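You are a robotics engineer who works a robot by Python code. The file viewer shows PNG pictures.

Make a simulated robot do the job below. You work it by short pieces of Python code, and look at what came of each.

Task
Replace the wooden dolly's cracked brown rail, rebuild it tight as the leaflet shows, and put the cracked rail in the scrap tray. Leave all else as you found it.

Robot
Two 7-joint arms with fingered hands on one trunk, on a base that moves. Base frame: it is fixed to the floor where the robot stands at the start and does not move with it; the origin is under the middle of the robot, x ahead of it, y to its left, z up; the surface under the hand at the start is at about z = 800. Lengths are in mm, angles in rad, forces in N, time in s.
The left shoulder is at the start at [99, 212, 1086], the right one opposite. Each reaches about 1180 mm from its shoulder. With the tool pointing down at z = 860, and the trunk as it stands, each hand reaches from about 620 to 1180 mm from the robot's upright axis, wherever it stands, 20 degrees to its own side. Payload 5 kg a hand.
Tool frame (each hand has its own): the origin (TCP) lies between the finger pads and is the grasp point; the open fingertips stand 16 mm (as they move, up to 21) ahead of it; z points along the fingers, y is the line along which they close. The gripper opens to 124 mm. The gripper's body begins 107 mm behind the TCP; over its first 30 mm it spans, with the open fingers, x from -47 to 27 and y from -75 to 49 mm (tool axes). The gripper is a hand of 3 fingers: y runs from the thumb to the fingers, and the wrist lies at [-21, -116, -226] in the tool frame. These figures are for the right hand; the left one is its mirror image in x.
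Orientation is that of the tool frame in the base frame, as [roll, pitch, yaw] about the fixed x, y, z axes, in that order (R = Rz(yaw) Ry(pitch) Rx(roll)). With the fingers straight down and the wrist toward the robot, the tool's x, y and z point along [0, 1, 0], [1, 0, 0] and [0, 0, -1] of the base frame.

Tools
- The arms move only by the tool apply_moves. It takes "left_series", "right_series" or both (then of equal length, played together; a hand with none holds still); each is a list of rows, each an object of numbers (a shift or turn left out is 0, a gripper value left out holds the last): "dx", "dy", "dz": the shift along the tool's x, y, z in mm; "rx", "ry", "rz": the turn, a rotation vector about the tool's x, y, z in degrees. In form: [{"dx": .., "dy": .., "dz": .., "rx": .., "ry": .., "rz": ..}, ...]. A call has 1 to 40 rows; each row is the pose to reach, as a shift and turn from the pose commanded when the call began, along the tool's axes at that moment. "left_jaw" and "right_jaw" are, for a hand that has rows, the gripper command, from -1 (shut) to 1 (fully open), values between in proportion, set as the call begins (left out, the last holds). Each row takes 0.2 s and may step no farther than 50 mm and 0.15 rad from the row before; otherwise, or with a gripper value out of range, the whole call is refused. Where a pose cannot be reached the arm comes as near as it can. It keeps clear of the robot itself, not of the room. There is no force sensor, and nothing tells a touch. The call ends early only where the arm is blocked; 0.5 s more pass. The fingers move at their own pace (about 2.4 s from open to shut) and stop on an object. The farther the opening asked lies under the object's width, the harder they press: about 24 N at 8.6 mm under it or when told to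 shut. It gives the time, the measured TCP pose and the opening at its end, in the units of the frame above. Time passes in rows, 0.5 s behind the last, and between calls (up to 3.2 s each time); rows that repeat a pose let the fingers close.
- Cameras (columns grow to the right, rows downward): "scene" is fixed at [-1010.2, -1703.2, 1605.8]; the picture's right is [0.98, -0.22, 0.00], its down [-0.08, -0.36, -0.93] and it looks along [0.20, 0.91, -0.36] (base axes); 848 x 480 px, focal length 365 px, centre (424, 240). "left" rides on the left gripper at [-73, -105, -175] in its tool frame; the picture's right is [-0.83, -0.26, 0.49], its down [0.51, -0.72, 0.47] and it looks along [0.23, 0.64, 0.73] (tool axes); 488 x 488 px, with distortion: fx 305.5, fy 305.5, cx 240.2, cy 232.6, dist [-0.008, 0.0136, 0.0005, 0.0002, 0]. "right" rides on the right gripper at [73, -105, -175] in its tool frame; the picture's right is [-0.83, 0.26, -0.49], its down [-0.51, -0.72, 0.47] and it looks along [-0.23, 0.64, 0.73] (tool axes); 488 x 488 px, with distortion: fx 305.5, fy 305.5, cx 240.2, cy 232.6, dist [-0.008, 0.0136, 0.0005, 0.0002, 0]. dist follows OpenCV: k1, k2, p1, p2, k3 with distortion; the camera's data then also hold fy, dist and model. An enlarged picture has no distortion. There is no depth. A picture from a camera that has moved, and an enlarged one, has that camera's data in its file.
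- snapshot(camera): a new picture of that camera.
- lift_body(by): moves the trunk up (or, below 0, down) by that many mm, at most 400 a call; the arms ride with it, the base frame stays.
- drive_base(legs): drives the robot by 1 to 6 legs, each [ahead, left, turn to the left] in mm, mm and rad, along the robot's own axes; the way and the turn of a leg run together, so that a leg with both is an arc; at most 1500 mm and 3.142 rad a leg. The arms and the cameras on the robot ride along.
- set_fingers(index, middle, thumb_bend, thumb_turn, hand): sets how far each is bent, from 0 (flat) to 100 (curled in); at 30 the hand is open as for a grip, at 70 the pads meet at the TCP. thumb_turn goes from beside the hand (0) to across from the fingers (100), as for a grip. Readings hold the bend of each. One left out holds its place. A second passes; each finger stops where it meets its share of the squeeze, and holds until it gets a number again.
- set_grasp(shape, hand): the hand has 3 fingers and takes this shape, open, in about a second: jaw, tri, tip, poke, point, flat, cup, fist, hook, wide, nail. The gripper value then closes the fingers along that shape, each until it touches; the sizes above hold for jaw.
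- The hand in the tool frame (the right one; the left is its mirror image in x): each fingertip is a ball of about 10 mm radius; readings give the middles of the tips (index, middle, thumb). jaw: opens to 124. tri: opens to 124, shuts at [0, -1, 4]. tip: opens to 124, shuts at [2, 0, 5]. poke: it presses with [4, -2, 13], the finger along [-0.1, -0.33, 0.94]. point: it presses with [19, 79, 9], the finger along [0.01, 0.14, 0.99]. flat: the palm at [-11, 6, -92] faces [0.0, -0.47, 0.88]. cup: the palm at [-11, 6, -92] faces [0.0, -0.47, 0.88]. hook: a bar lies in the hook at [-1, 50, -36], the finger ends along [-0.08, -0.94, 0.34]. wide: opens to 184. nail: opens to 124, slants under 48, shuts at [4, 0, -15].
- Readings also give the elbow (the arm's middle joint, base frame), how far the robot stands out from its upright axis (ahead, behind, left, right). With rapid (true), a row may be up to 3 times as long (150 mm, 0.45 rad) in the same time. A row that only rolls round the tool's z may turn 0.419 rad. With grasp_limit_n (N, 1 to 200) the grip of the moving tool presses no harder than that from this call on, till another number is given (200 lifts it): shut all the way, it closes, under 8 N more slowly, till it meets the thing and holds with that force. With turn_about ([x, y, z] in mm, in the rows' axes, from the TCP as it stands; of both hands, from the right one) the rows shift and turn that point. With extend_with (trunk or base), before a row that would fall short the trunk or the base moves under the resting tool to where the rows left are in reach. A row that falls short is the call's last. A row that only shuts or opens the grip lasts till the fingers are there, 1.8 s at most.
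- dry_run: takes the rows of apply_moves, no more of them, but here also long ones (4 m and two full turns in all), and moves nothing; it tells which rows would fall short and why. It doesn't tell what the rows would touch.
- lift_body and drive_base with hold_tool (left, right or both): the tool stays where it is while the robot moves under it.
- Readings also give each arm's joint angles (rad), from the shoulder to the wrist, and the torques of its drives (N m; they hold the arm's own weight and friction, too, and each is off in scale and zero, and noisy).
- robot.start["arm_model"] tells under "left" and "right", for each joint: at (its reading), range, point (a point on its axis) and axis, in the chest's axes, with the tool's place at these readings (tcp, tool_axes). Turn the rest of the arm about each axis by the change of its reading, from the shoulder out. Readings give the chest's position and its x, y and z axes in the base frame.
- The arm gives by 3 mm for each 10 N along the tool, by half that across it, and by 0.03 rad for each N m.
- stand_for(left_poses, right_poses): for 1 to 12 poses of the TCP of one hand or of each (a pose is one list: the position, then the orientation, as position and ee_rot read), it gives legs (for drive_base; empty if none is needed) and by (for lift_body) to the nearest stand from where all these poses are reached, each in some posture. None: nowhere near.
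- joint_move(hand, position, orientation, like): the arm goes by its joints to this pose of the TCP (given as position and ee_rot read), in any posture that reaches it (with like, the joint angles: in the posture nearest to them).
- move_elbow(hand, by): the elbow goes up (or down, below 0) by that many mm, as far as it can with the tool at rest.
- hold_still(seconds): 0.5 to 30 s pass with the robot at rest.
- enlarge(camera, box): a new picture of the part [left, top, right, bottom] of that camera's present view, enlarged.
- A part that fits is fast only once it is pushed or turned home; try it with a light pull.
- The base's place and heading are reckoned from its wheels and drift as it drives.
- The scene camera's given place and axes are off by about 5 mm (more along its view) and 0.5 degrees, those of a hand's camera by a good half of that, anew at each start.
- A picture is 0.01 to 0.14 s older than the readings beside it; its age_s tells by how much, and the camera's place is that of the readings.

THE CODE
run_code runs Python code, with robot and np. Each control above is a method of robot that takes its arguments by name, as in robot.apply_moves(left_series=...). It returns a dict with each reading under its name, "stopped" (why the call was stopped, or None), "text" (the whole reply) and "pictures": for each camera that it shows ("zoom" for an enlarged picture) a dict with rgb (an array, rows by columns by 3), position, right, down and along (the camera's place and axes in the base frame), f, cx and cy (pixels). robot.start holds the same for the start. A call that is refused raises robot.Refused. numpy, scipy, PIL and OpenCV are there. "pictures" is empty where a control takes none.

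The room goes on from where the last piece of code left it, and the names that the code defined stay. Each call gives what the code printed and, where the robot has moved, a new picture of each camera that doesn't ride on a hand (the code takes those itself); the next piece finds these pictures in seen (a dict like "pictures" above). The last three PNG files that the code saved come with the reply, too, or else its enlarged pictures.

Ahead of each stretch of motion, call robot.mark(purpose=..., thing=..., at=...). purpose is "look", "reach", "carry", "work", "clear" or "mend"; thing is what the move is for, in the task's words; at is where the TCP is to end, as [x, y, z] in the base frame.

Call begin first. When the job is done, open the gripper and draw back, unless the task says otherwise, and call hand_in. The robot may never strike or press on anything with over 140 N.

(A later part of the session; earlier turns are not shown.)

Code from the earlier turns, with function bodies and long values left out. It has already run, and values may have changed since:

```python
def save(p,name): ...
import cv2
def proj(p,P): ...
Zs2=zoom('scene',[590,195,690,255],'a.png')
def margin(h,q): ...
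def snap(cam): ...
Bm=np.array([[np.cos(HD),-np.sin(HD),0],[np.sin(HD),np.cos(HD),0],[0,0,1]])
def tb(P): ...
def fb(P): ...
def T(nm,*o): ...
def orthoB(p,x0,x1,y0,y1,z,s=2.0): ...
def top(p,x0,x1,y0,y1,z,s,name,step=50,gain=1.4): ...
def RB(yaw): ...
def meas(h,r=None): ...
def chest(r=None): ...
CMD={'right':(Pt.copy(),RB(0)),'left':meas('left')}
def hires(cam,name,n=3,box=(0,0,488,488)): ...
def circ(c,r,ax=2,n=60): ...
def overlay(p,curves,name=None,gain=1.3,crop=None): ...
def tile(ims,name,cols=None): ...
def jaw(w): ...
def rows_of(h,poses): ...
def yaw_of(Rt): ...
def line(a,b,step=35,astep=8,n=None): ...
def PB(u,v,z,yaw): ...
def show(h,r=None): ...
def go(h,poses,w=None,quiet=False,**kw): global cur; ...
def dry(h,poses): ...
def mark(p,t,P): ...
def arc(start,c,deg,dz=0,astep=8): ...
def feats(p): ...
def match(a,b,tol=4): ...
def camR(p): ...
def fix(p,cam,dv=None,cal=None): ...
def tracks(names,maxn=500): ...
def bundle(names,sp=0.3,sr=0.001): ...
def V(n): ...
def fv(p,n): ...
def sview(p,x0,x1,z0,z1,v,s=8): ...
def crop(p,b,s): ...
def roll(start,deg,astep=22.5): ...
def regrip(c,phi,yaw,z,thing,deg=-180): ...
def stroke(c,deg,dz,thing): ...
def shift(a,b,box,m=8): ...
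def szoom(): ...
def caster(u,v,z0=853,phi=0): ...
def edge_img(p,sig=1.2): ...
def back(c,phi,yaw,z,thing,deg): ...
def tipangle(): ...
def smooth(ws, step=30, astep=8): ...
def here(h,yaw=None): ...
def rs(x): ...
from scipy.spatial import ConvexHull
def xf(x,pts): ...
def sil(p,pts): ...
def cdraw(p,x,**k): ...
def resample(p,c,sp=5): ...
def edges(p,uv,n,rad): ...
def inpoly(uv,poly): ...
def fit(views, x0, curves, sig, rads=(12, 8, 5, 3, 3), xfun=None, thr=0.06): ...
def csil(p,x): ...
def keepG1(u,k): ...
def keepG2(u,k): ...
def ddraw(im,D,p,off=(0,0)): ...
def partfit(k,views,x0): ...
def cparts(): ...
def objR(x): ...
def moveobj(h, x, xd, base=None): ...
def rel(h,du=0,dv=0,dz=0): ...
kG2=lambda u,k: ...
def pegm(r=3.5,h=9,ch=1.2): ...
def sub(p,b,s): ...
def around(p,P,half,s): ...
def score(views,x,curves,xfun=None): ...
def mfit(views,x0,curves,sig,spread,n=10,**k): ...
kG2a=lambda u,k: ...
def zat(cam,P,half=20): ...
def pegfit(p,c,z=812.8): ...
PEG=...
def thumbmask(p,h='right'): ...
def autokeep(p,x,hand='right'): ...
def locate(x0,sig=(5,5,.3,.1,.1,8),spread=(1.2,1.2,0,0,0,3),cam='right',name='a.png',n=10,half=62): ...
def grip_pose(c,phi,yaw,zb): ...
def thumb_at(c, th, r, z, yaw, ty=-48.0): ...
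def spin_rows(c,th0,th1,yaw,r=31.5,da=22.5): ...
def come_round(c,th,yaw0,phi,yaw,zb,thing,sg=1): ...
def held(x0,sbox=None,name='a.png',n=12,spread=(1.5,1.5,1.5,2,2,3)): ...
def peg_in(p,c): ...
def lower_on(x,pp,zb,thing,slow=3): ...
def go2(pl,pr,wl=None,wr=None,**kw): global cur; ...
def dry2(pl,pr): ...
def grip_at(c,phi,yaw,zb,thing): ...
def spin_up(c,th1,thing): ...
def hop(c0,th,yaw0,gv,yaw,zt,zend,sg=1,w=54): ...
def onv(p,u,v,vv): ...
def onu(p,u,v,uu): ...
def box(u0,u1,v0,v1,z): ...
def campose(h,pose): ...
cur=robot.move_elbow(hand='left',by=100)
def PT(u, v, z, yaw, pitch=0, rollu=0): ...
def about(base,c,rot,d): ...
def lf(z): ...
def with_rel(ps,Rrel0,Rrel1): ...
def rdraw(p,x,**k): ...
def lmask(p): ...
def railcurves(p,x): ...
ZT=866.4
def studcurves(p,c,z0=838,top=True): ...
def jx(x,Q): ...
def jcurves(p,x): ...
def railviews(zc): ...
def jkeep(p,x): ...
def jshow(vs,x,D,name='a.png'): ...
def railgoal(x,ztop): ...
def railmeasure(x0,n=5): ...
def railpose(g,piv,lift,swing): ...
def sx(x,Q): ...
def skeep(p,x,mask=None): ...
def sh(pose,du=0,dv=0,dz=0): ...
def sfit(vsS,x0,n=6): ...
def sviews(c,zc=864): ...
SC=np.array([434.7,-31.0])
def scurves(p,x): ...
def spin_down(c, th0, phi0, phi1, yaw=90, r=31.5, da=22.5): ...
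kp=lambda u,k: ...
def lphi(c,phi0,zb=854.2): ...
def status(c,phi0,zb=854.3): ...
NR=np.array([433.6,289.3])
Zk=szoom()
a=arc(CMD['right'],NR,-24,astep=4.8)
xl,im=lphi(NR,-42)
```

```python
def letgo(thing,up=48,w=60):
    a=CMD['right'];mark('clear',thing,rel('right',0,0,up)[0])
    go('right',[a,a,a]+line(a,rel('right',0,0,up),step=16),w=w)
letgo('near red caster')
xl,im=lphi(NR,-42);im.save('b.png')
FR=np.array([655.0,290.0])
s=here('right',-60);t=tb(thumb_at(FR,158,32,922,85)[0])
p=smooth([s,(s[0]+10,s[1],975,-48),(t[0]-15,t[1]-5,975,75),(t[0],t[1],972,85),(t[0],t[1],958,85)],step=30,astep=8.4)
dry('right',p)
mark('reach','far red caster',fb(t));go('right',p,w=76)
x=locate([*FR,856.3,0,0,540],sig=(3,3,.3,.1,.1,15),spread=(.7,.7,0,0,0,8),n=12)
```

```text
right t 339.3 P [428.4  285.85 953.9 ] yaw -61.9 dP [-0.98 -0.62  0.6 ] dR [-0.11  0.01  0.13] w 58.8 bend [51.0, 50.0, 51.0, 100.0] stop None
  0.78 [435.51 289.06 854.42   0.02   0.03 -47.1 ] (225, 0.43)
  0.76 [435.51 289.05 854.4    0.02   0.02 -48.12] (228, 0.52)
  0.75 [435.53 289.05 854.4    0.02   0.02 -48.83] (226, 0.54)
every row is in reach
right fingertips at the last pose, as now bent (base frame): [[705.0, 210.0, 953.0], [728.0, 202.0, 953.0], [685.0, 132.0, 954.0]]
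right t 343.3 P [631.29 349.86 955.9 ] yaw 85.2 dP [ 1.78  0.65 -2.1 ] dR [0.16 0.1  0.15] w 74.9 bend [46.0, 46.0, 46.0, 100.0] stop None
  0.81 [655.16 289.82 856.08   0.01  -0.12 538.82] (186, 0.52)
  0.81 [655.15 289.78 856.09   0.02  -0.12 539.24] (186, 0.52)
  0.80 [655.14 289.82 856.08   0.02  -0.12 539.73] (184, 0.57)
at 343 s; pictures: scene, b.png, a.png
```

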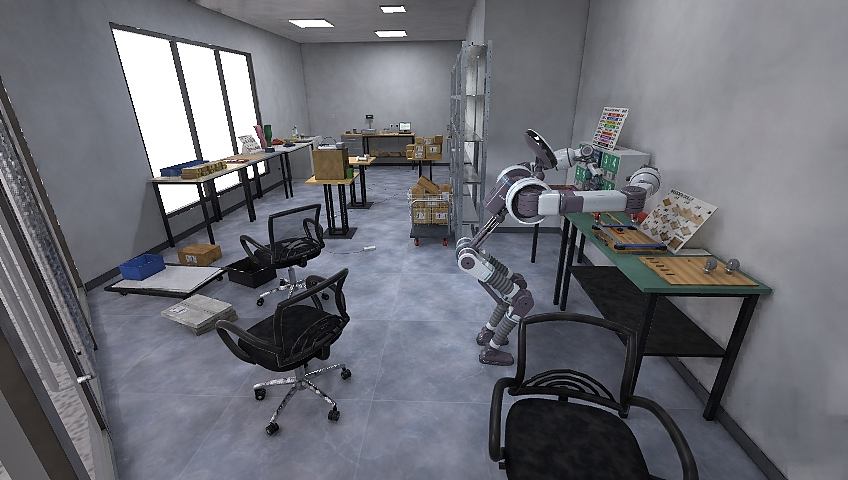

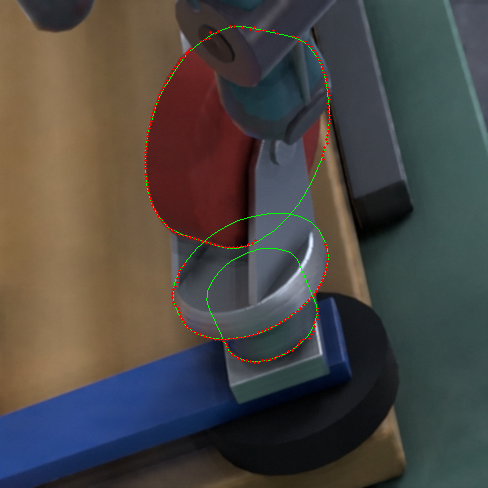

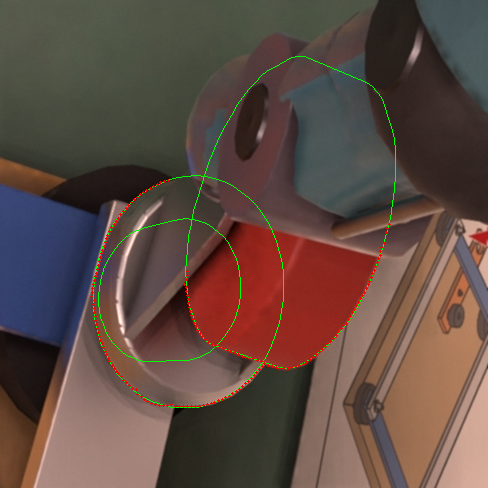

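```python
sp,th1=spin_down(FR,158,539,80,yaw=85);print(th1,len(sp))
p=line(CMD['right'],sp[0],step=12)+sp[1:]
mark('work','far red caster',p[-1][0]);go('right',p)
g=come_round(FR,th1,85,74,74,854.6,'far red caster',sg=-1)
x=locate([*FR,854.6,0,0,74],sig=(3,3,.3,.1,.1,15),spread=(.7,.7,0,0,0,8),n=12)
g=grip_pose(FR,x[5],x[5],854.6)
dry('right',line(CMD['right'],g)+arc(g,FR,-135))
```

```text
-332 23
right t 348.7 P [685.89 352.3  922.9 ] yaw 84.8 dP [-1.1   0.3  -1.18] dR [ 0.1   0.11 -0.19] w 73.7 bend [46.0, 46.0, 47.0, 100.0] stop None
right t 350.4 P [658.5  288.16 953.7 ] yaw 74.1 dP [-1.02  0.2  -0.9 ] dR [-0.14  0.04  0.1 ] w 56.4 bend [52.0, 52.0, 51.0, 100.0] stop None
  0.92 [654.33 289.16 854.56  -0.02  -0.    72.31] (178, 0.24)
  0.91 [654.26 289.14 854.55  -0.01  -0.01  72.84] (179, 0.21)
  0.90 [654.25 289.15 854.55  -0.02  -0.01  72.79] (179, 0.24)
every row is in reach
right fingertips at the last pose, as now bent (base frame): [[719.0, 71.0, 900.0], [695.0, 65.0, 900.0], [695.0, 144.0, 902.0]]
at 350 s; pictures: scene, a.png
```

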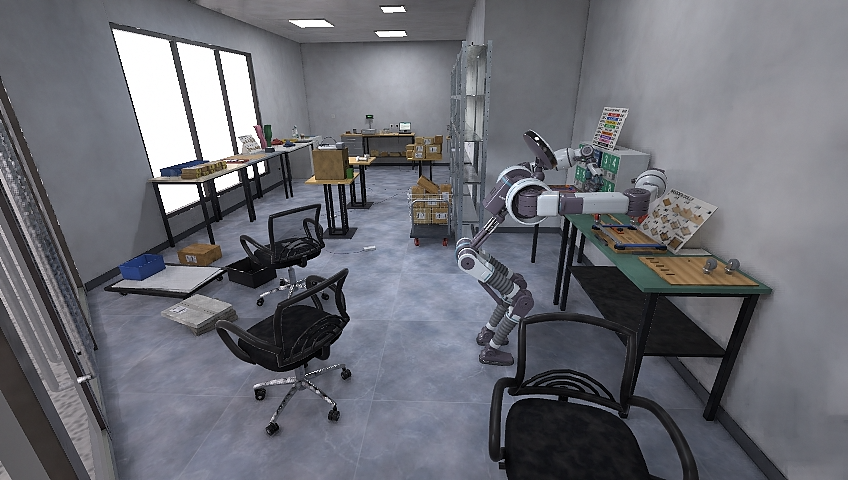

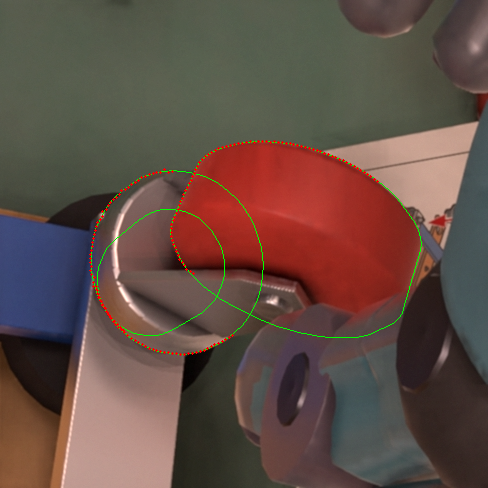

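```python
FR=np.array([654.7,289.5])
assert grip_at(FR,72.5,72.5,854.6,'far red caster')
print(cur['right_joint torques'])
a=arc(CMD['right'],FR,-85,dz=-0.3,astep=8.4);a+=arc(a[-1],FR,-42,dz=-0.1,astep=5.3)
mark('work','far red caster',a[-1][0]);go('right',a)
x=status(FR,-38)
Zk=szoom();print('ring',shift(Zs2,Zk,(352,203,400,218),m=3))
tile([crop(Zs2,(315,150,435,285),5),crop(Zk,(315,150,435,285),5)],'b.png')
```

```text
right t 353.2 P [658.28 287.06 905.1 ] yaw 72.4 dP [-0.91 -0.28 -0.5 ] dR [-0.07  0.26 -0.07] w 23.5 bend [63.0, 62.0, 63.0, 100.0] stop None
tipangle -3.8 [[9.0, 21.2, 5.3], [-14.8, 22.8, 5.3], [0.3, -19.9, 1.9]]
[45.12, 1.86, 21.63, -0.24, 0.49, 0.42, 0.18]
right t 357.4 P [650.79 287.91 903.6 ] yaw -53.8 dP [ 0.52  0.7  -1.6 ] dR [ 0.03 -0.19  0.71] w 22.2 bend [64.0, 62.0, 63.0, 100.0] stop None
  0.87 [654.77 291.42 854.45  -0.01   0.09 -35.14] (205, 0.35)
  0.87 [654.78 291.42 854.43  -0.01   0.09 -35.07] (205, 0.35)
  0.87 [654.78 291.46 854.43  -0.02   0.09 -35.14] (206, 0.44)
hand yaw -53.8 caster -35.1 [[10.0, 18.9, 4.8], [-14.5, 22.6, 4.7], [-3.8, -19.6, 3.1]] [44.27, 3.13, 19.45, -3.65, -0.66, -0.7, 0.56]
ring (0.40000000000000036, -0.40000000000000036, 0.8794500231742859)
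at 357 s; pictures: scene, a.png, b.png
```

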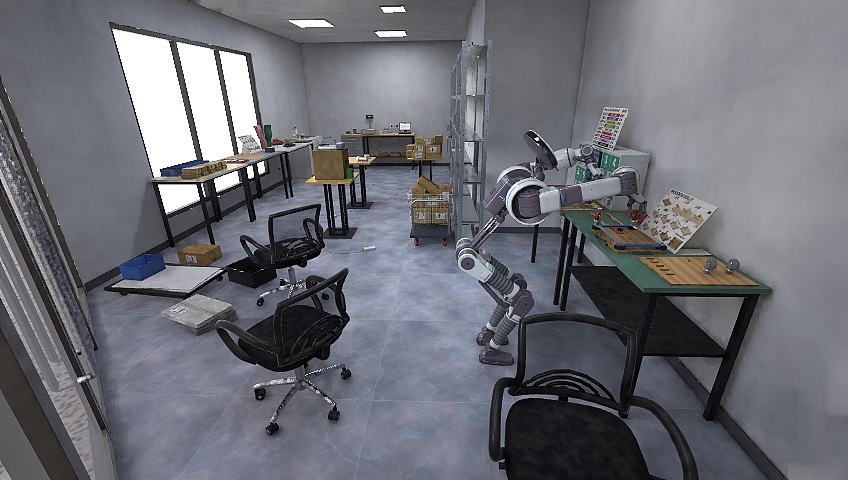

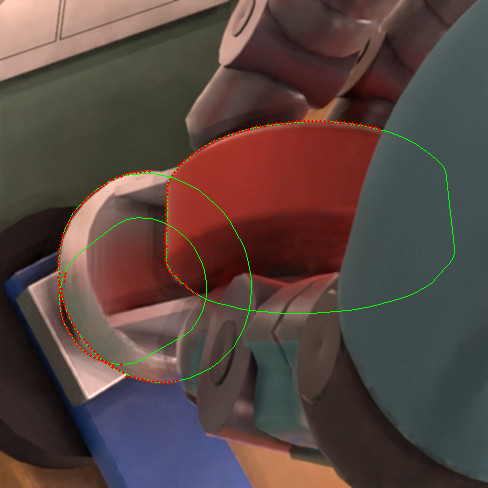

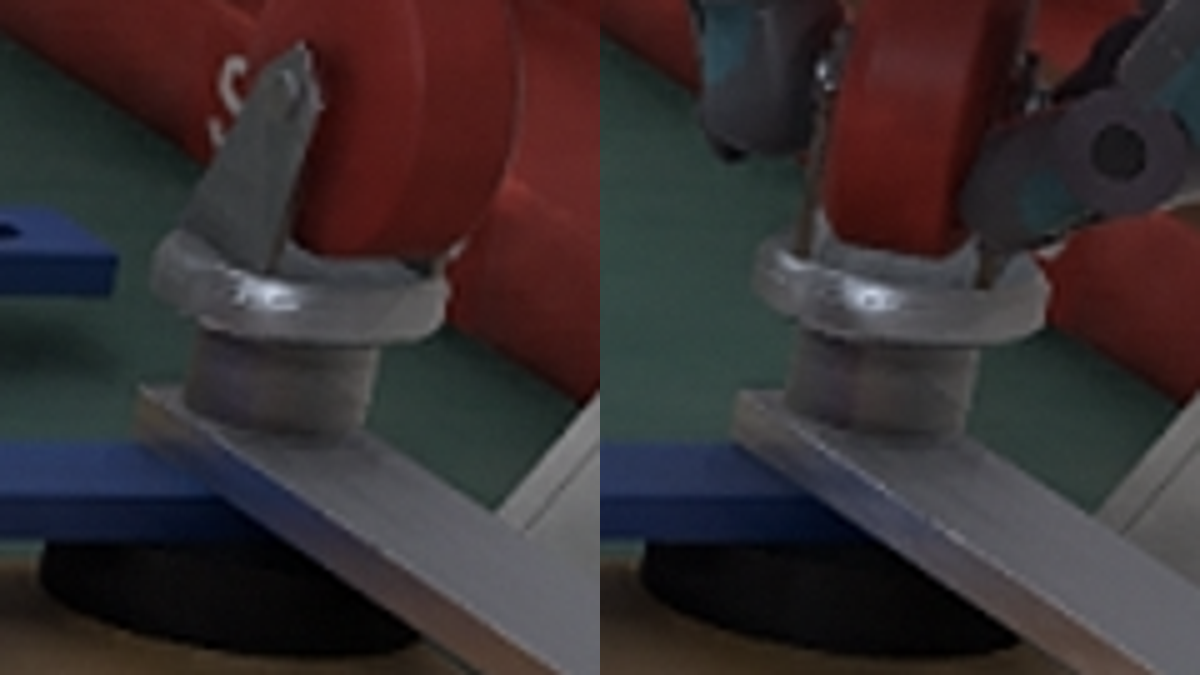

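```python
letgo('far red caster')
s=here('right',-54);g=grip_pose(PEG['fr'],0,0,813);gv=tb(g[0])
p=smooth([s,(s[0],s[1]-15,978,-48),(650,40,985,-15),(690,-170,985,0),(gv[0]-5,gv[1]+5,965,0),(gv[0],gv[1],915,0)],step=38,astep=8.4)
mark('reach','far grey caster',g[0]);go('right',p,w=50)
x=locate([*PEG['fr'],813,0,0,0],sig=(3,3,.3,.5,.5,15),spread=(.7,.7,0,0,0,5),n=10)
```

```text
right t 360.2 P [650.32 287.37 953.5 ] yaw -54.5 dP [0.04 0.16 0.3 ] dR [-0.03 -0.02 -0.03] w 60.2 bend [51.0, 50.0, 50.0, 100.0] stop None
right t 364.5 P [ 820.67 -305.8   914.3 ] yaw -0.2 dP [-2.83  0.1  -0.7 ] dR [ 0.06  0.09 -0.16] w 48.7 bend [54.0, 54.0, 54.0, 100.0] stop None
  0.75 [ 820.96 -299.49  812.89   -0.33   -0.55    8.6 ] (185, 0.54)
  0.75 [ 820.93 -299.49  812.89   -0.3    -0.5     8.42] (184, 0.54)
  0.73 [ 821.14 -299.66  812.93   -0.39   -0.55    8.2 ] (175, 0.43)
at 364 s; pictures: scene, a.png
```

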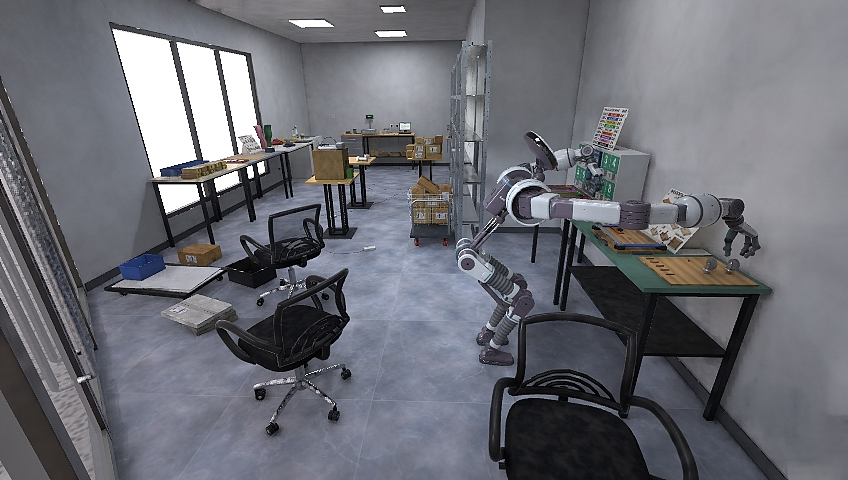

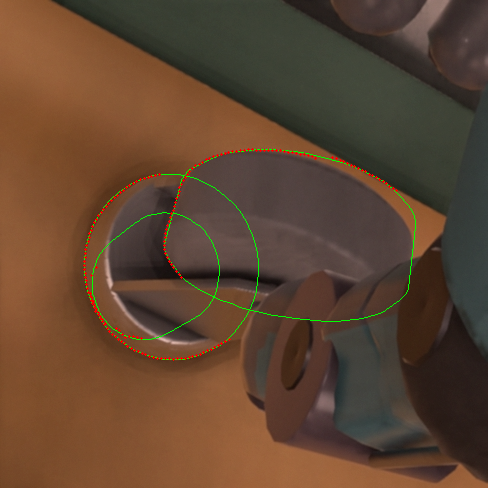

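```python
assert grip_at(PEG['fr']+[0,0.3],2,2,813,'far grey caster')
s=here('right',0)
up=[rel('right',0,0,z) for z in(3,8,14,22)]
FG=np.array([655.0,-30.8])
hv=tb(grip_pose(FG,152,152,898)[0])
p=up+smooth([(s[0],s[1],s[2]+22,2),(s[0],s[1],975,5),(740,-230,985,50),(660,-130,985,105),(hv[0],hv[1]-10,975,145),(hv[0],hv[1],hv[2],152)],step=30,astep=8.4)
print(len(p),hv)
mark('carry','far grey caster',grip_pose(FG,152,152,860)[0]);go('right',p);print(cur['right_fingertips'],cur['right_joint angles'])
x,ph=held([*FG,898,0,0,152],True)
save(zat('left',[*FG,880],30),'b.png')
```

```text
right t 367.1 P [ 822.44 -304.69  862.7 ] yaw 1.9 dP [-1.21  0.91 -1.3 ] dR [-0.18  0.14 -0.1 ] w 21.7 bend [64.0, 64.0, 62.0, 100.0] stop None
tipangle 0.0 [[8.8, 19.2, 4.9], [-15.2, 19.2, 4.6], [0.3, -23.4, 3.0]]
24 [657.31 -27.63 949.  ]
right t 372.4 P [656.96 -28.35 947.9 ] yaw 152.3 dP [-0.35 -0.72 -1.1 ] dR [-0.06  0.26  0.26] w 20.1 bend [65.0, 64.0, 62.0, 100.0] stop None
[[7.6, 17.7, 4.5], [-15.0, 18.7, 4.2], [0.4, -20.6, 2.9]] [2.292, 0.422, -1.541, 0.937, 2.185, -1.993, -1.984]
  0.77 [659.14 -31.74 894.89  -1.17  -2.45 151.15] (346, 0.47)
  0.64 [653.33 -32.11 895.67  -1.46   0.69 145.03] (331, 0.74)
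  0.63 [657.96 -30.59 895.23  -0.83  -3.22 156.05] (324, 0.75)
at 372 s; pictures: scene, a.png, b.png
```

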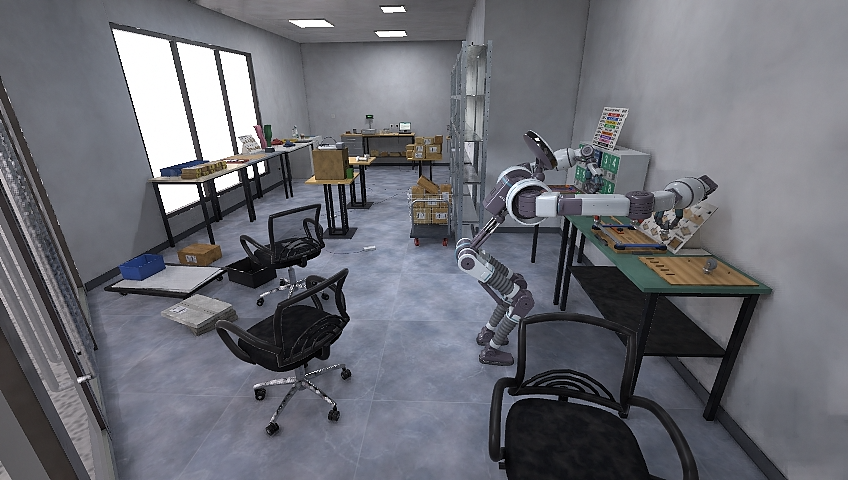

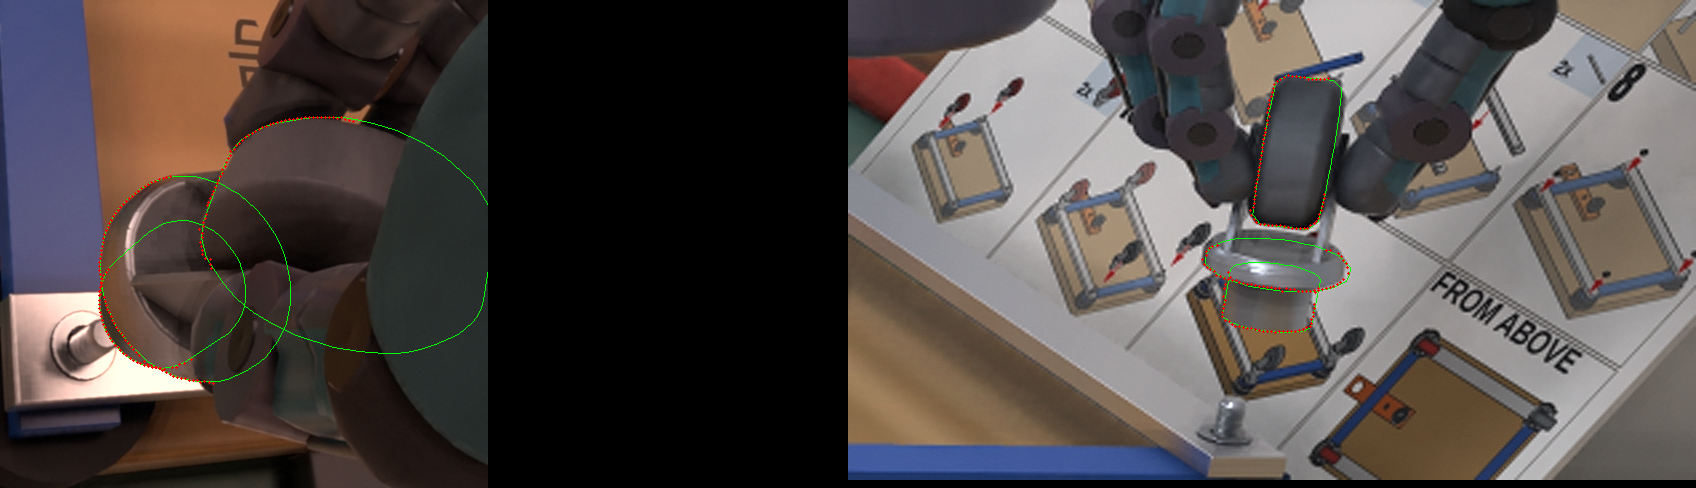

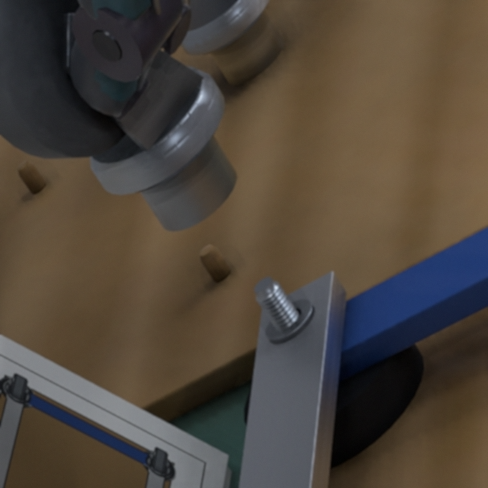

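```python
def cx_(x,Q):
    idn=np.round(Q[:,2]/1000).astype(int);Q=Q-np.outer(idn,[0,0,1000.]);i=idn[0];k=i%10;v=i//10
    W=xf(x[:6],Q) if k==0 else Q+np.array([*SC,ZT])
    return W+x[6+3*v:9+3*v]
def ccurves(p,x):
    v=p['vi'];cs=[c+[0,0,10000*v] for c in csil(p,x[:6])]
    return cs+[c+[0,0,10000*v+1000] for c in studcurves(p,SC,z0=855)+[circ([0,0,853.9-ZT],8)]]
def ckeep(p,x):
    k0=autokeep(p,x[:6],'right');uv=proj(p,(xf(x[:6],np.vstack(cparts()[:2])))@Bm.T)
    hs=[(lambda uv:uv[ConvexHull(uv).vertices].astype(np.float32))(proj(p,xf(x[:6],c)@Bm.T)) for c in cparts()[:2]]
    uv=proj(p,np.vstack([circ([*SC,z],4) for z in(854,ZT)])@Bm.T);hst=uv[ConvexHull(uv).vertices]
    def keep(u,k):
        if k<3: return k0(u,k)
        ok=np.ones(len(u),bool)
        for h in hs: ok&=np.array([cv2.pointPolygonTest(h,(float(a),float(b)),True)<-3 for a,b in u])
        if k==6: ok&=~inpoly(u,hst)
        return ok
    return keep
def cstud(x0,sig_v=(1.,1.5,3.),n=8,use=(0,1,2),spread=1.):
    c=np.array([*SC,(x0[2]+ZT)/2+12])
    vs=[zat('right',c+[0,0,8],66),zat('left',c,34),zat('scene',c+[0,0,10],10)]
    for i,p in enumerate(vs):p['vi']=i
    vs=[vs[i] for i in use]
    x,D=mfit([(p,ckeep(p,x0)) for p in vs],x0,ccurves,[5,5,5,5,5,8]+list(np.repeat(sig_v,3)),spread*np.array([1,1,1,1,1,2]+[.5]*9),n=n,rads=(10,7,5,3,3),xfun=cx_,thr=0.04)
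    tile([ddraw(overlay(p,[cx_(x,c) for c in ccurves(p,x)],gain=1.4),D,p).crop((180,0,668,480) if p['vi']==2 else (0,0,488,488)) for p in vs],'a.png')
    print('caster bottom - stud top',x[:3]-[*SC,ZT],'lean',x[3:5],'phi',x[5].round(1));return x
SC=np.array([655.,-30.8])
xc=cstud(np.r_[x,np.zeros(9)])
```

```text
0.82 [657.39 -32.07 895.44  -0.82  -1.87 146.18   1.62   0.1    0.06   1.93
   0.23   0.73  -0.07  -0.06   0.03] (644, 0.49)
  0.82 [657.3  -32.12 895.49  -1.04  -1.84 147.8    1.86  -0.15   0.56   1.71
   1.13   1.14   0.07   0.5   -0.26] (648, 0.48)
  0.82 [657.16 -32.19 895.62  -0.98  -1.91 146.55   1.82   0.21  -0.24   2.29
   0.19   0.57   0.21   0.3   -0.25] (644, 0.47)
caster bottom - stud top [ 2.39 -1.27 29.04] lean [-0.82 -1.87] phi 146.2
at 372 s; pictures: a.png
```

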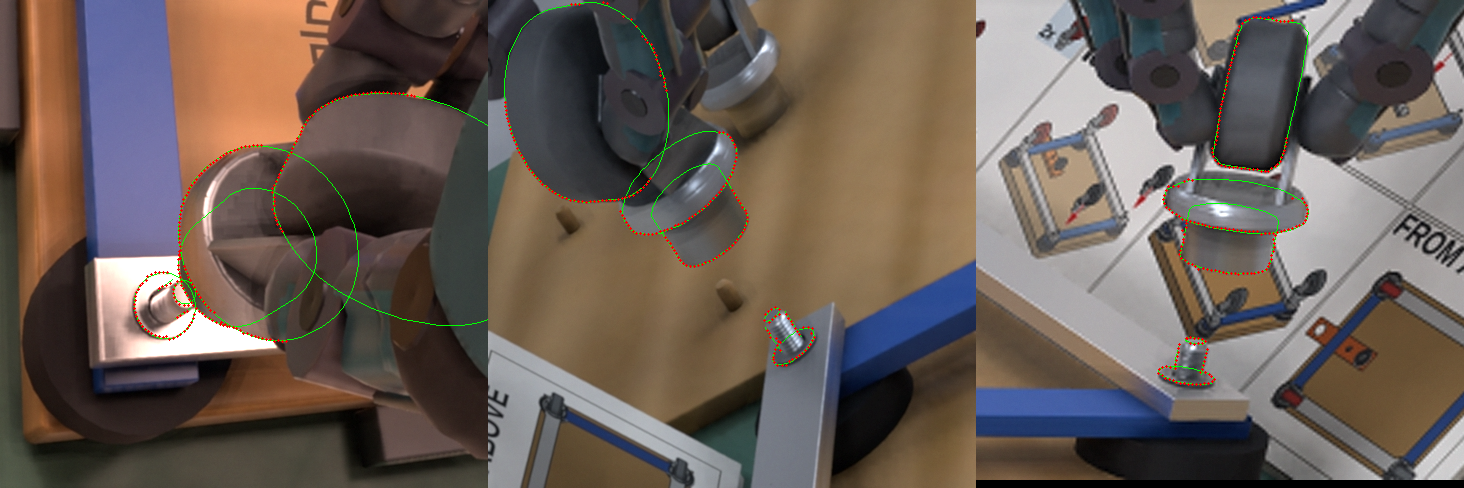

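```python
def cmdframe(x): return x[6:9]+tb(CMD['right'][0]-meas('right')[0])
def cmove(x,z,dxy=(0,0)):
    o=cmdframe(x);return moveobj('right',np.r_[x[:3]+o,x[3:6]],np.r_[np.array([SC[0]+dxy[0],SC[1]+dxy[1],z])+o,0,0,x[5]])
t=cmove(xc,ZT+4)
mark('carry','far grey caster',t[0]-[0,0,11]);go('right',line(CMD['right'],t,n=4))
xc=cstud(np.r_[*SC,ZT+4,0,0,xc[5],xc[6:]]);print(cmdframe(xc))
```

```text
right t 373.6 P [657.44 -28.21 923.1 ] yaw 152.1 dP [ 0.81 -1.11 -0.95] dR [-0.06  0.04  0.13] w 20.1 bend [65.0, 64.0, 62.0, 100.0] stop None
  0.82 [656.68 -31.6  870.51  -0.68  -1.15 144.26   0.93   0.53  -0.56   2.13
   0.66   1.45   0.53   0.98  -0.64] (596, 0.48)
  0.82 [656.72 -31.62 870.5   -0.63  -1.18 144.1    1.02   0.47  -0.32   2.28
   0.23   1.26   0.3    0.66  -0.51] (595, 0.49)
  0.81 [656.6  -31.6  870.49  -0.61  -1.21 143.81   1.33   0.29   0.03   2.53
  -0.13   1.1    0.74   1.26  -0.7 ] (593, 0.49)
caster bottom - stud top [ 1.68 -0.8   4.11] lean [-0.68 -1.15] phi 144.3
[0.12 1.64 0.39]
at 374 s; pictures: scene, a.png
```

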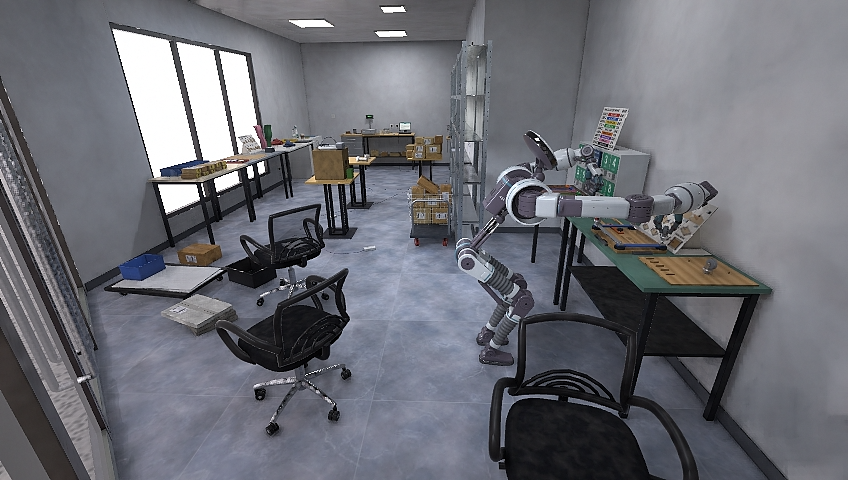

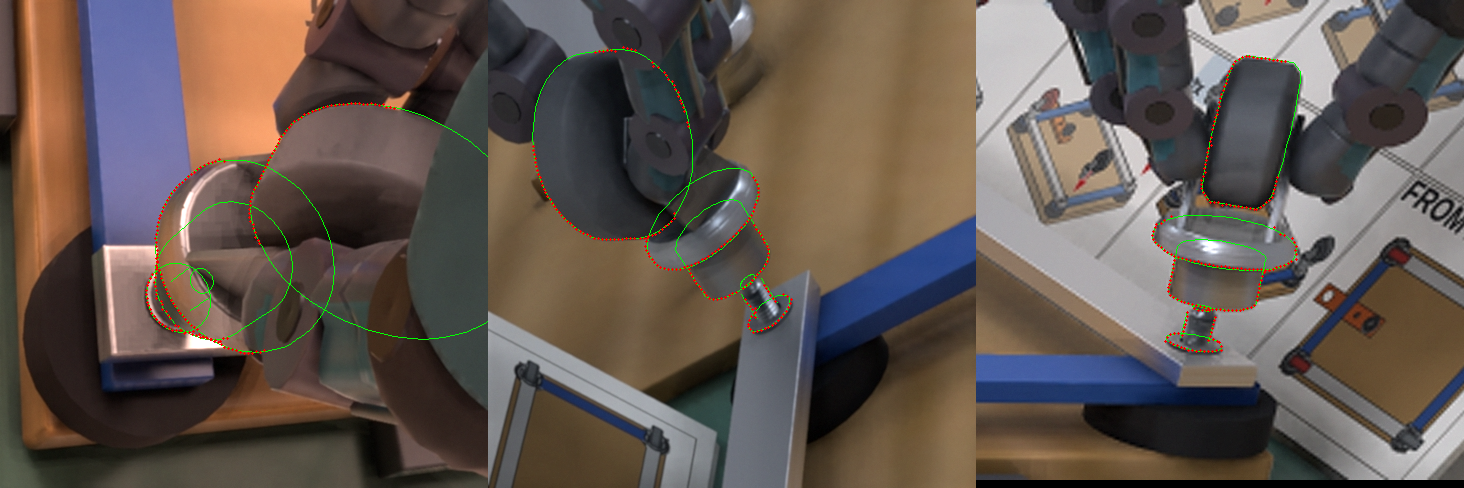

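```python
p=[cmove(xc,z) for z in(ZT+3.5,ZT+2,ZT,ZT-2,ZT-4,ZT-5.5)]
mark('carry','far grey caster',p[-1][0]);go('right',p)
xc=cstud(np.r_[*SC,ZT-5,0,0,xc[5],xc[6:]],spread=1.2);print(cmdframe(xc))
```

```text
right t 374.9 P [654.85 -26.33 919.5 ] yaw 152.2 dP [-1.17  0.6   5.04] dR [ 0.18 -0.24  0.17] w 20.5 bend [65.0, 64.0, 62.0, 100.0] stop None
  0.63 [654.56 -31.28 864.89   0.42  -0.6  141.38   1.41   0.2    0.17   2.83
  -0.11   1.38  -0.79   1.69  -2.12] (474, 0.61)
  0.62 [655.48 -32.1  864.85   0.8   -0.53 139.92   0.34   0.76  -1.2    2.06
   0.24   1.33  -0.46  -0.32  -1.17] (468, 0.61)
  0.59 [653.65 -29.61 862.14   0.2    2.31 145.83   1.02   0.38  -0.93   1.75
   0.57   1.52   0.35   1.05  -0.6 ] (442, 0.64)
caster bottom - stud top [-0.44 -0.48 -1.51] lean [ 0.42 -0.6 ] phi 141.4
[ 2.58 -0.4  -4.87]
at 375 s; pictures: scene, a.png
```

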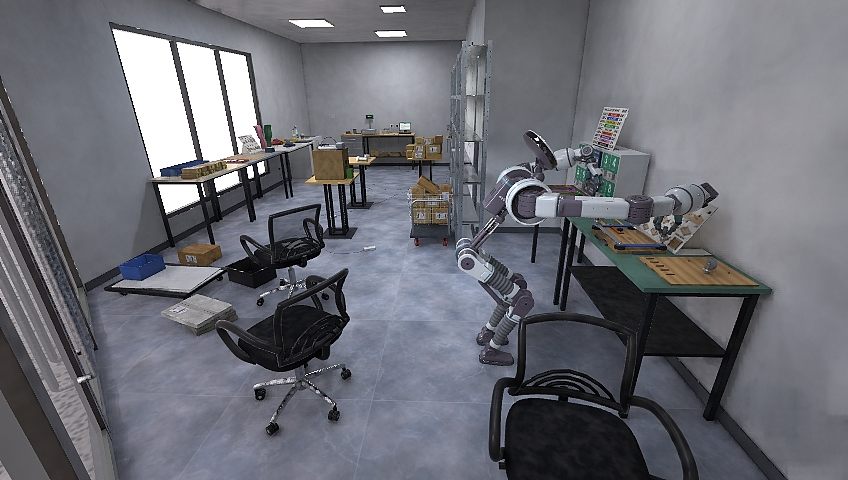

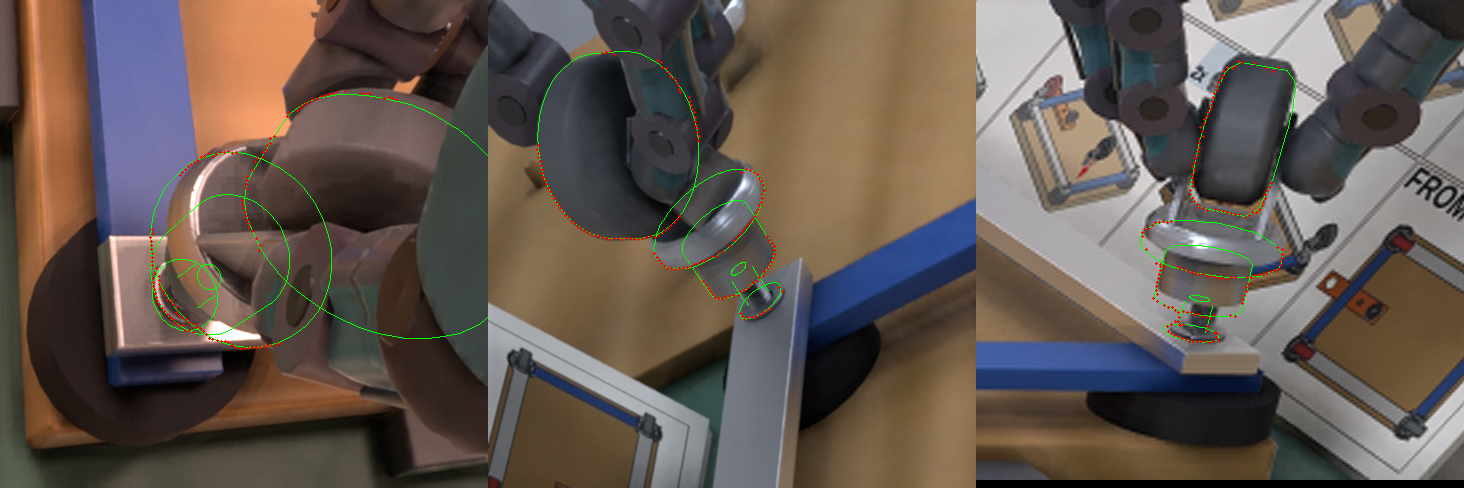

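```python
xc=cstud(np.r_[SC[0]-.5,SC[1]+.5,ZT,0,0,144,1,.3,0,2.1,.3,1.2,.3,.6,-.5],spread=1.1,n=14);print(cmdframe(xc))
```

```text
0.83 [653.84 -29.42 866.34  -0.14   0.09 143.59  -0.33   1.51  -1.22   2.33
  -0.12   1.46   0.69   1.3   -0.55] (559, 0.47)
  0.82 [653.6  -29.46 866.35   0.01   0.43 144.43   0.13   0.98   0.11   2.45
   0.08   1.55   1.03   1.72  -0.69] (559, 0.48)
  0.82 [653.92 -29.42 866.49  -0.09   0.23 144.12  -0.41   1.38  -1.04   1.96
   0.47   1.61   0.88   1.72  -0.81] (563, 0.48)
caster bottom - stud top [-1.16  1.38 -0.06] lean [-0.14  0.09] phi 143.6
[ 0.84  0.91 -6.26]
at 375 s; pictures: a.png
```

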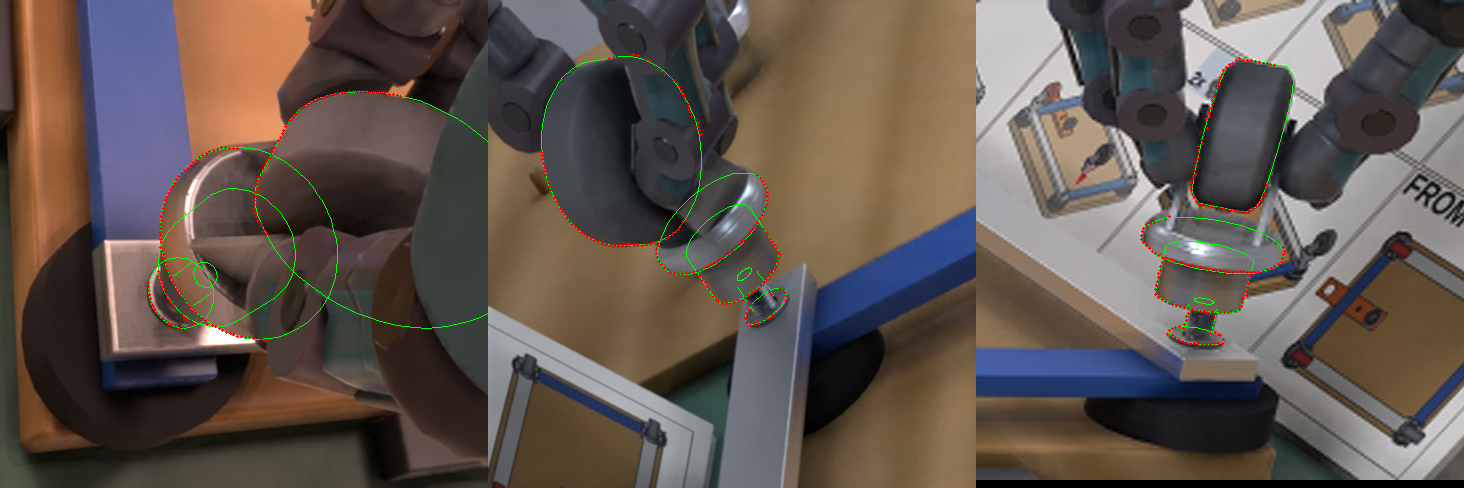

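```python
p=[rel('right',*d) for d in[(0,0,3.4),(0.5,-0.6,3.4),(1.0,-1.15,3.2),(1.3,-1.5,2.8),(1.2,-1.4,1.5),(1.2,-1.4,0)]]
mark('mend','far grey caster',p[-1][0]);go('right',p)
dz=tb(meas('right')[0]-CMD['right'][0])[2]
xc=cstud(np.r_[SC[0],SC[1],ZT-5.5+max(dz,0),0,0,144,0.3,1,-.5,2.3,.1,1.4,.7,1.3,-.6],spread=1.1,n=14);print(cmdframe(xc))
```

```text
right t 376.2 P [656.58 -27.73 919.1 ] yaw 152.2 dP [-0.64  0.61  4.64] dR [ 0.28 -0.04  0.12] w 20.5 bend [65.0, 64.0, 62.0, 100.0] stop None
  0.83 [654.64 -29.93 866.4    0.64   0.25 143.71   1.     0.37  -0.88   2.3
  -0.29   1.28   1.09   2.15  -0.91] (558, 0.46)
  0.83 [654.61 -29.91 866.46   0.64   0.29 144.05   0.98   0.38  -1.02   2.2
   0.05   1.41   1.09   1.97  -0.89] (562, 0.48)
  0.83 [654.51 -30.03 866.52   0.65   0.32 144.15   1.07   0.49  -1.03   2.51
  -0.23   1.16   1.16   2.07  -0.94] (563, 0.47)
caster bottom - stud top [-0.36  0.87 -0.  ] lean [0.64 0.25] phi 143.7
[ 1.64 -0.24 -5.52]
at 376 s; pictures: scene, a.png
```

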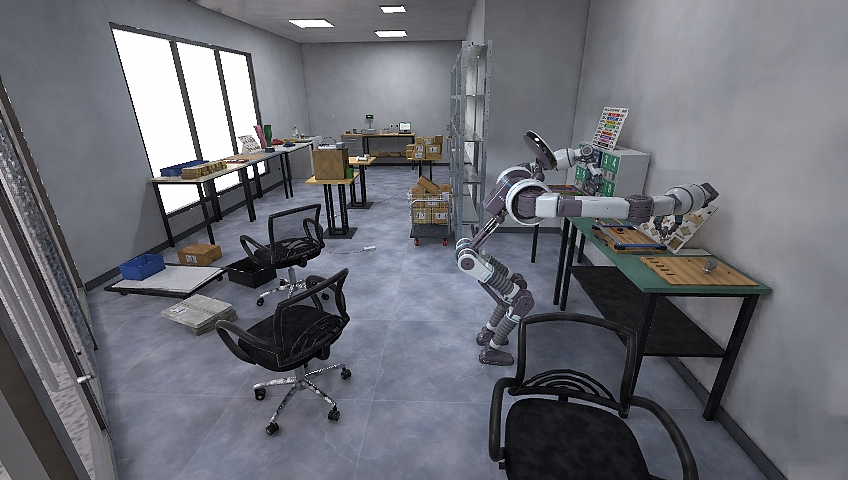

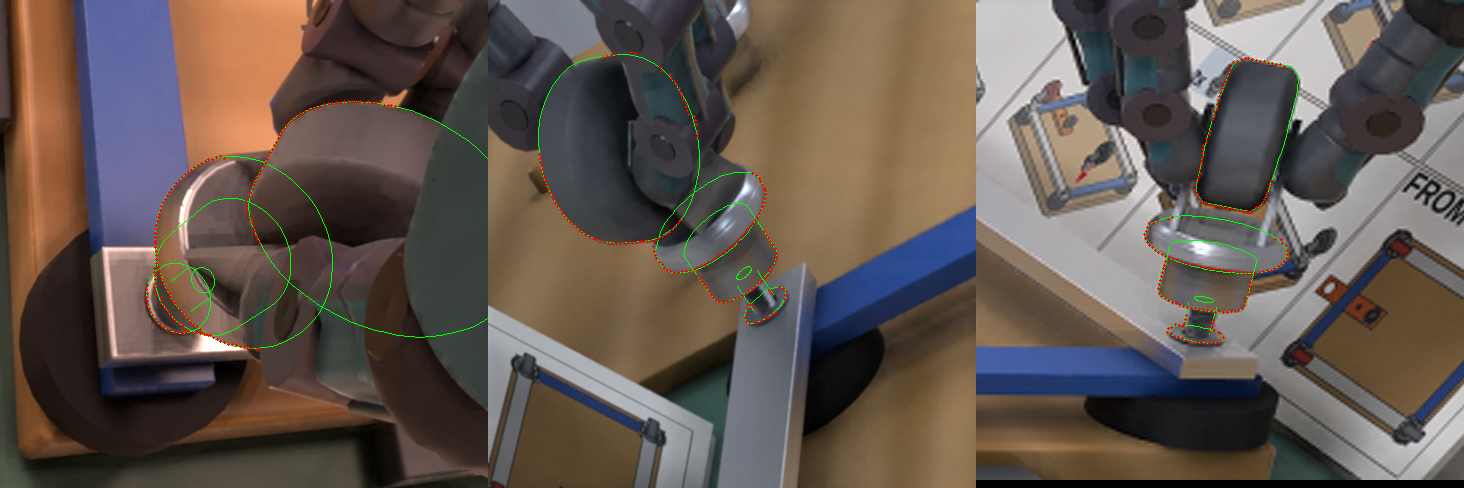

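```python
print(xc, SC)
show('right')
```

```text
[654.64 -29.93 866.4    0.64   0.25 143.71   1.     0.37  -0.88   2.3
  -0.29   1.28   1.09   2.15  -0.91] [655.  -30.8]
right t 376.2 P [656.58 -27.73 919.1 ] yaw 152.2 dP [-0.64  0.61  4.64] dR [ 0.28 -0.04  0.12] w 20.5 bend [65.0, 64.0, 62.0, 100.0] stop None
at 376 s; pictures: none, as the robot has not moved
```

```python
print(cur['text'][:2500])
xc=cstud(xc,n=6,spread=0.6)
print(xc)
```

```text
time: 376.2
left_position: [610.9, 412.3, 1009.5]
left_ee_rot: [3.139, 0.0, 0.073]
left_gripper_width: 41.6
left_shape: jaw
left_bend: [56.0, 56.0, 56.0, 100.0]
left_fingertips: [[-8.1, 30.7, 4.7], [16.1, 31.0, 5.3], [0.0, -32.9, 3.8]]
left_joint angles: [2.054, 1.339, -1.073, 1.724, 2.063, -1.47, -0.782]
left_joint torques: [24.52, 4.87, 16.01, 1.21, 1.19, 0.44, 0.03]
left_elbow: [275.3, 753.7, 1081.1]
right_position: [625.8, -200.6, 919.1]
right_ee_rot: [3.081, 0.003, -2.325]
right_gripper_width: 20.5
right_shape: jaw
right_bend: [65.0, 64.0, 62.0, 100.0]
right_fingertips: [[7.6, 17.7, 4.5], [-15.0, 18.7, 4.2], [0.4, -20.6, 2.9]]
right_joint angles: [2.251, 0.41, -1.543, 0.892, 2.204, -2.0, -2.016]
right_joint torques: [41.82, 0.22, 13.24, -1.5, -0.23, -0.2, 0.15]
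right_elbow: [297.0, -332.0, 1110.7]
right joints allow a turn about the tool's z of: [5.236, -0.873]
trunk travel left (down, up): [-273.0, 291.0]
robot x, y, heading: [-138.4, 172.4, -0.268]
stands out: [1024.0, 298.0, 750.0, 448.0]
chest position: [-57.7, 150.1, 1097.4]
chest axes: [[0.7778, -0.2154, -0.5904], [0.2667, 0.9638, -0.0002], [0.5691, -0.1573, 0.8071]]
  0.83 [654.6  -29.87 866.47   0.68   0.24 143.98   1.04   0.4   -1.01   2.28
  -0.13   1.4    1.51   2.59  -1.19] (576, 0.47)
  0.83 [654.65 -29.83 866.47   0.71   0.25 144.04   0.95   0.44  -1.15   2.41
  -0.56   1.2    1.59   2.73  -1.26] (576, 0.47)
  0.83 [654.64 -29.87 866.46   0.61   0.22 143.84   0.95   0.46  -1.22   2.35
  -0.46   1.28   1.36   2.38  -1.12] (571, 0.47)
caster bottom - stud top [-0.4   0.93  0.07] lean [0.68 0.24] phi 144.0
[654.6  -29.87 866.47   0.68   0.24 143.98   1.04   0.4   -1.01   2.28
  -0.13   1.4    1.51   2.59  -1.19]
at 376 s; pictures: a.png
```

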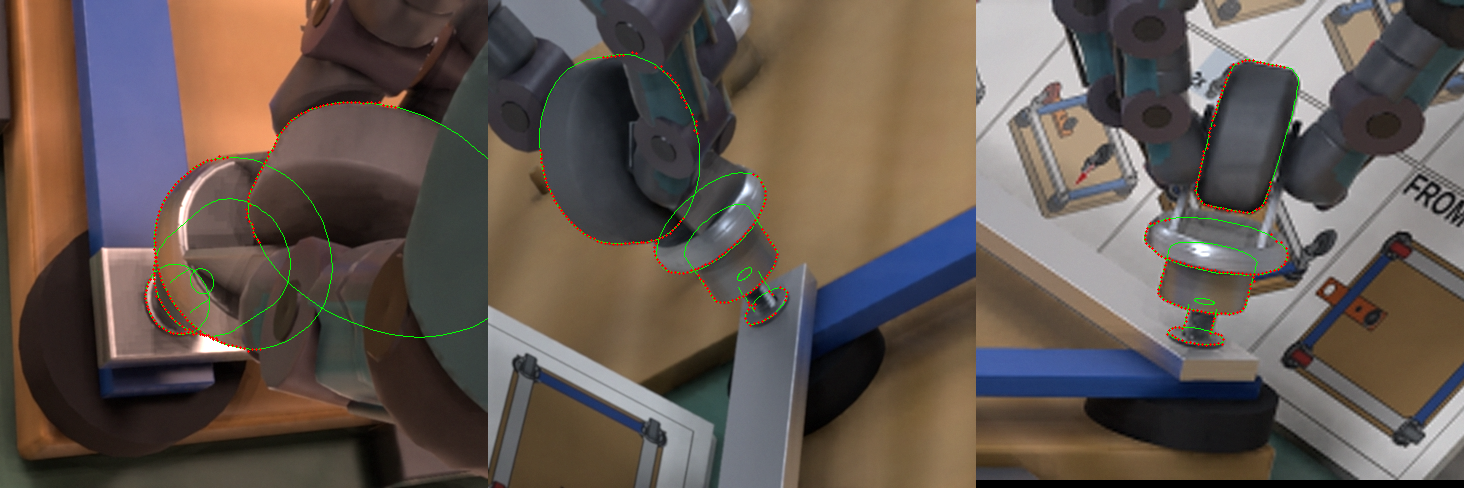

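```python
base=CMD['right']
def off(b,du,dv,dz): return (b[0]+fb([du,dv,dz]),b[1])
rows=[off(base,0,0,2.6),off(base,0.3,-0.8,2.6),off(base,0.5,-1.4,2.6)]
for a in np.radians(np.arange(-30,300,45)): rows.append(off(base,0.0+1.3*np.cos(a),-0.4+1.3*np.sin(a),2.4))
rows.append(off(base,0,-0.4,2.0))
mark('mend','grey caster',rows[-1][0]);go('right',rows)
x0=xc.copy()
xa=cstud(x0,n=6,spread=1.0);print(xa)
```

```text
right t 379.1 P [657.12 -28.93 916.  ] yaw 152.2 dP [-0.1  -0.19 -0.46] dR [ 0.15 -0.16  0.17] w 19.2 bend [66.0, 65.0, 63.0, 100.0] stop None
  0.82 [655.29 -30.75 863.01   0.54  -0.93 143.89   0.88   0.58  -0.58   2.6
   0.11   0.97   2.44   2.75  -1.76] (591, 0.49)
  0.80 [655.46 -30.82 863.15   0.55  -0.98 143.96   0.86   0.56  -0.52   2.58
   0.03   0.8    2.13   2.56  -1.89] (593, 0.5)
  0.80 [655.34 -30.85 863.45   0.57  -0.8  144.42   0.77   0.65  -0.91   2.85
  -0.37   0.36   2.51   3.1   -2.42] (592, 0.46)
caster bottom - stud top [ 0.29  0.05 -3.39] lean [ 0.54 -0.93] phi 143.9
[655.29 -30.75 863.01   0.54  -0.93 143.89   0.88   0.58  -0.58   2.6
   0.11   0.97   2.44   2.75  -1.76]
at 379 s; pictures: scene, a.png
```

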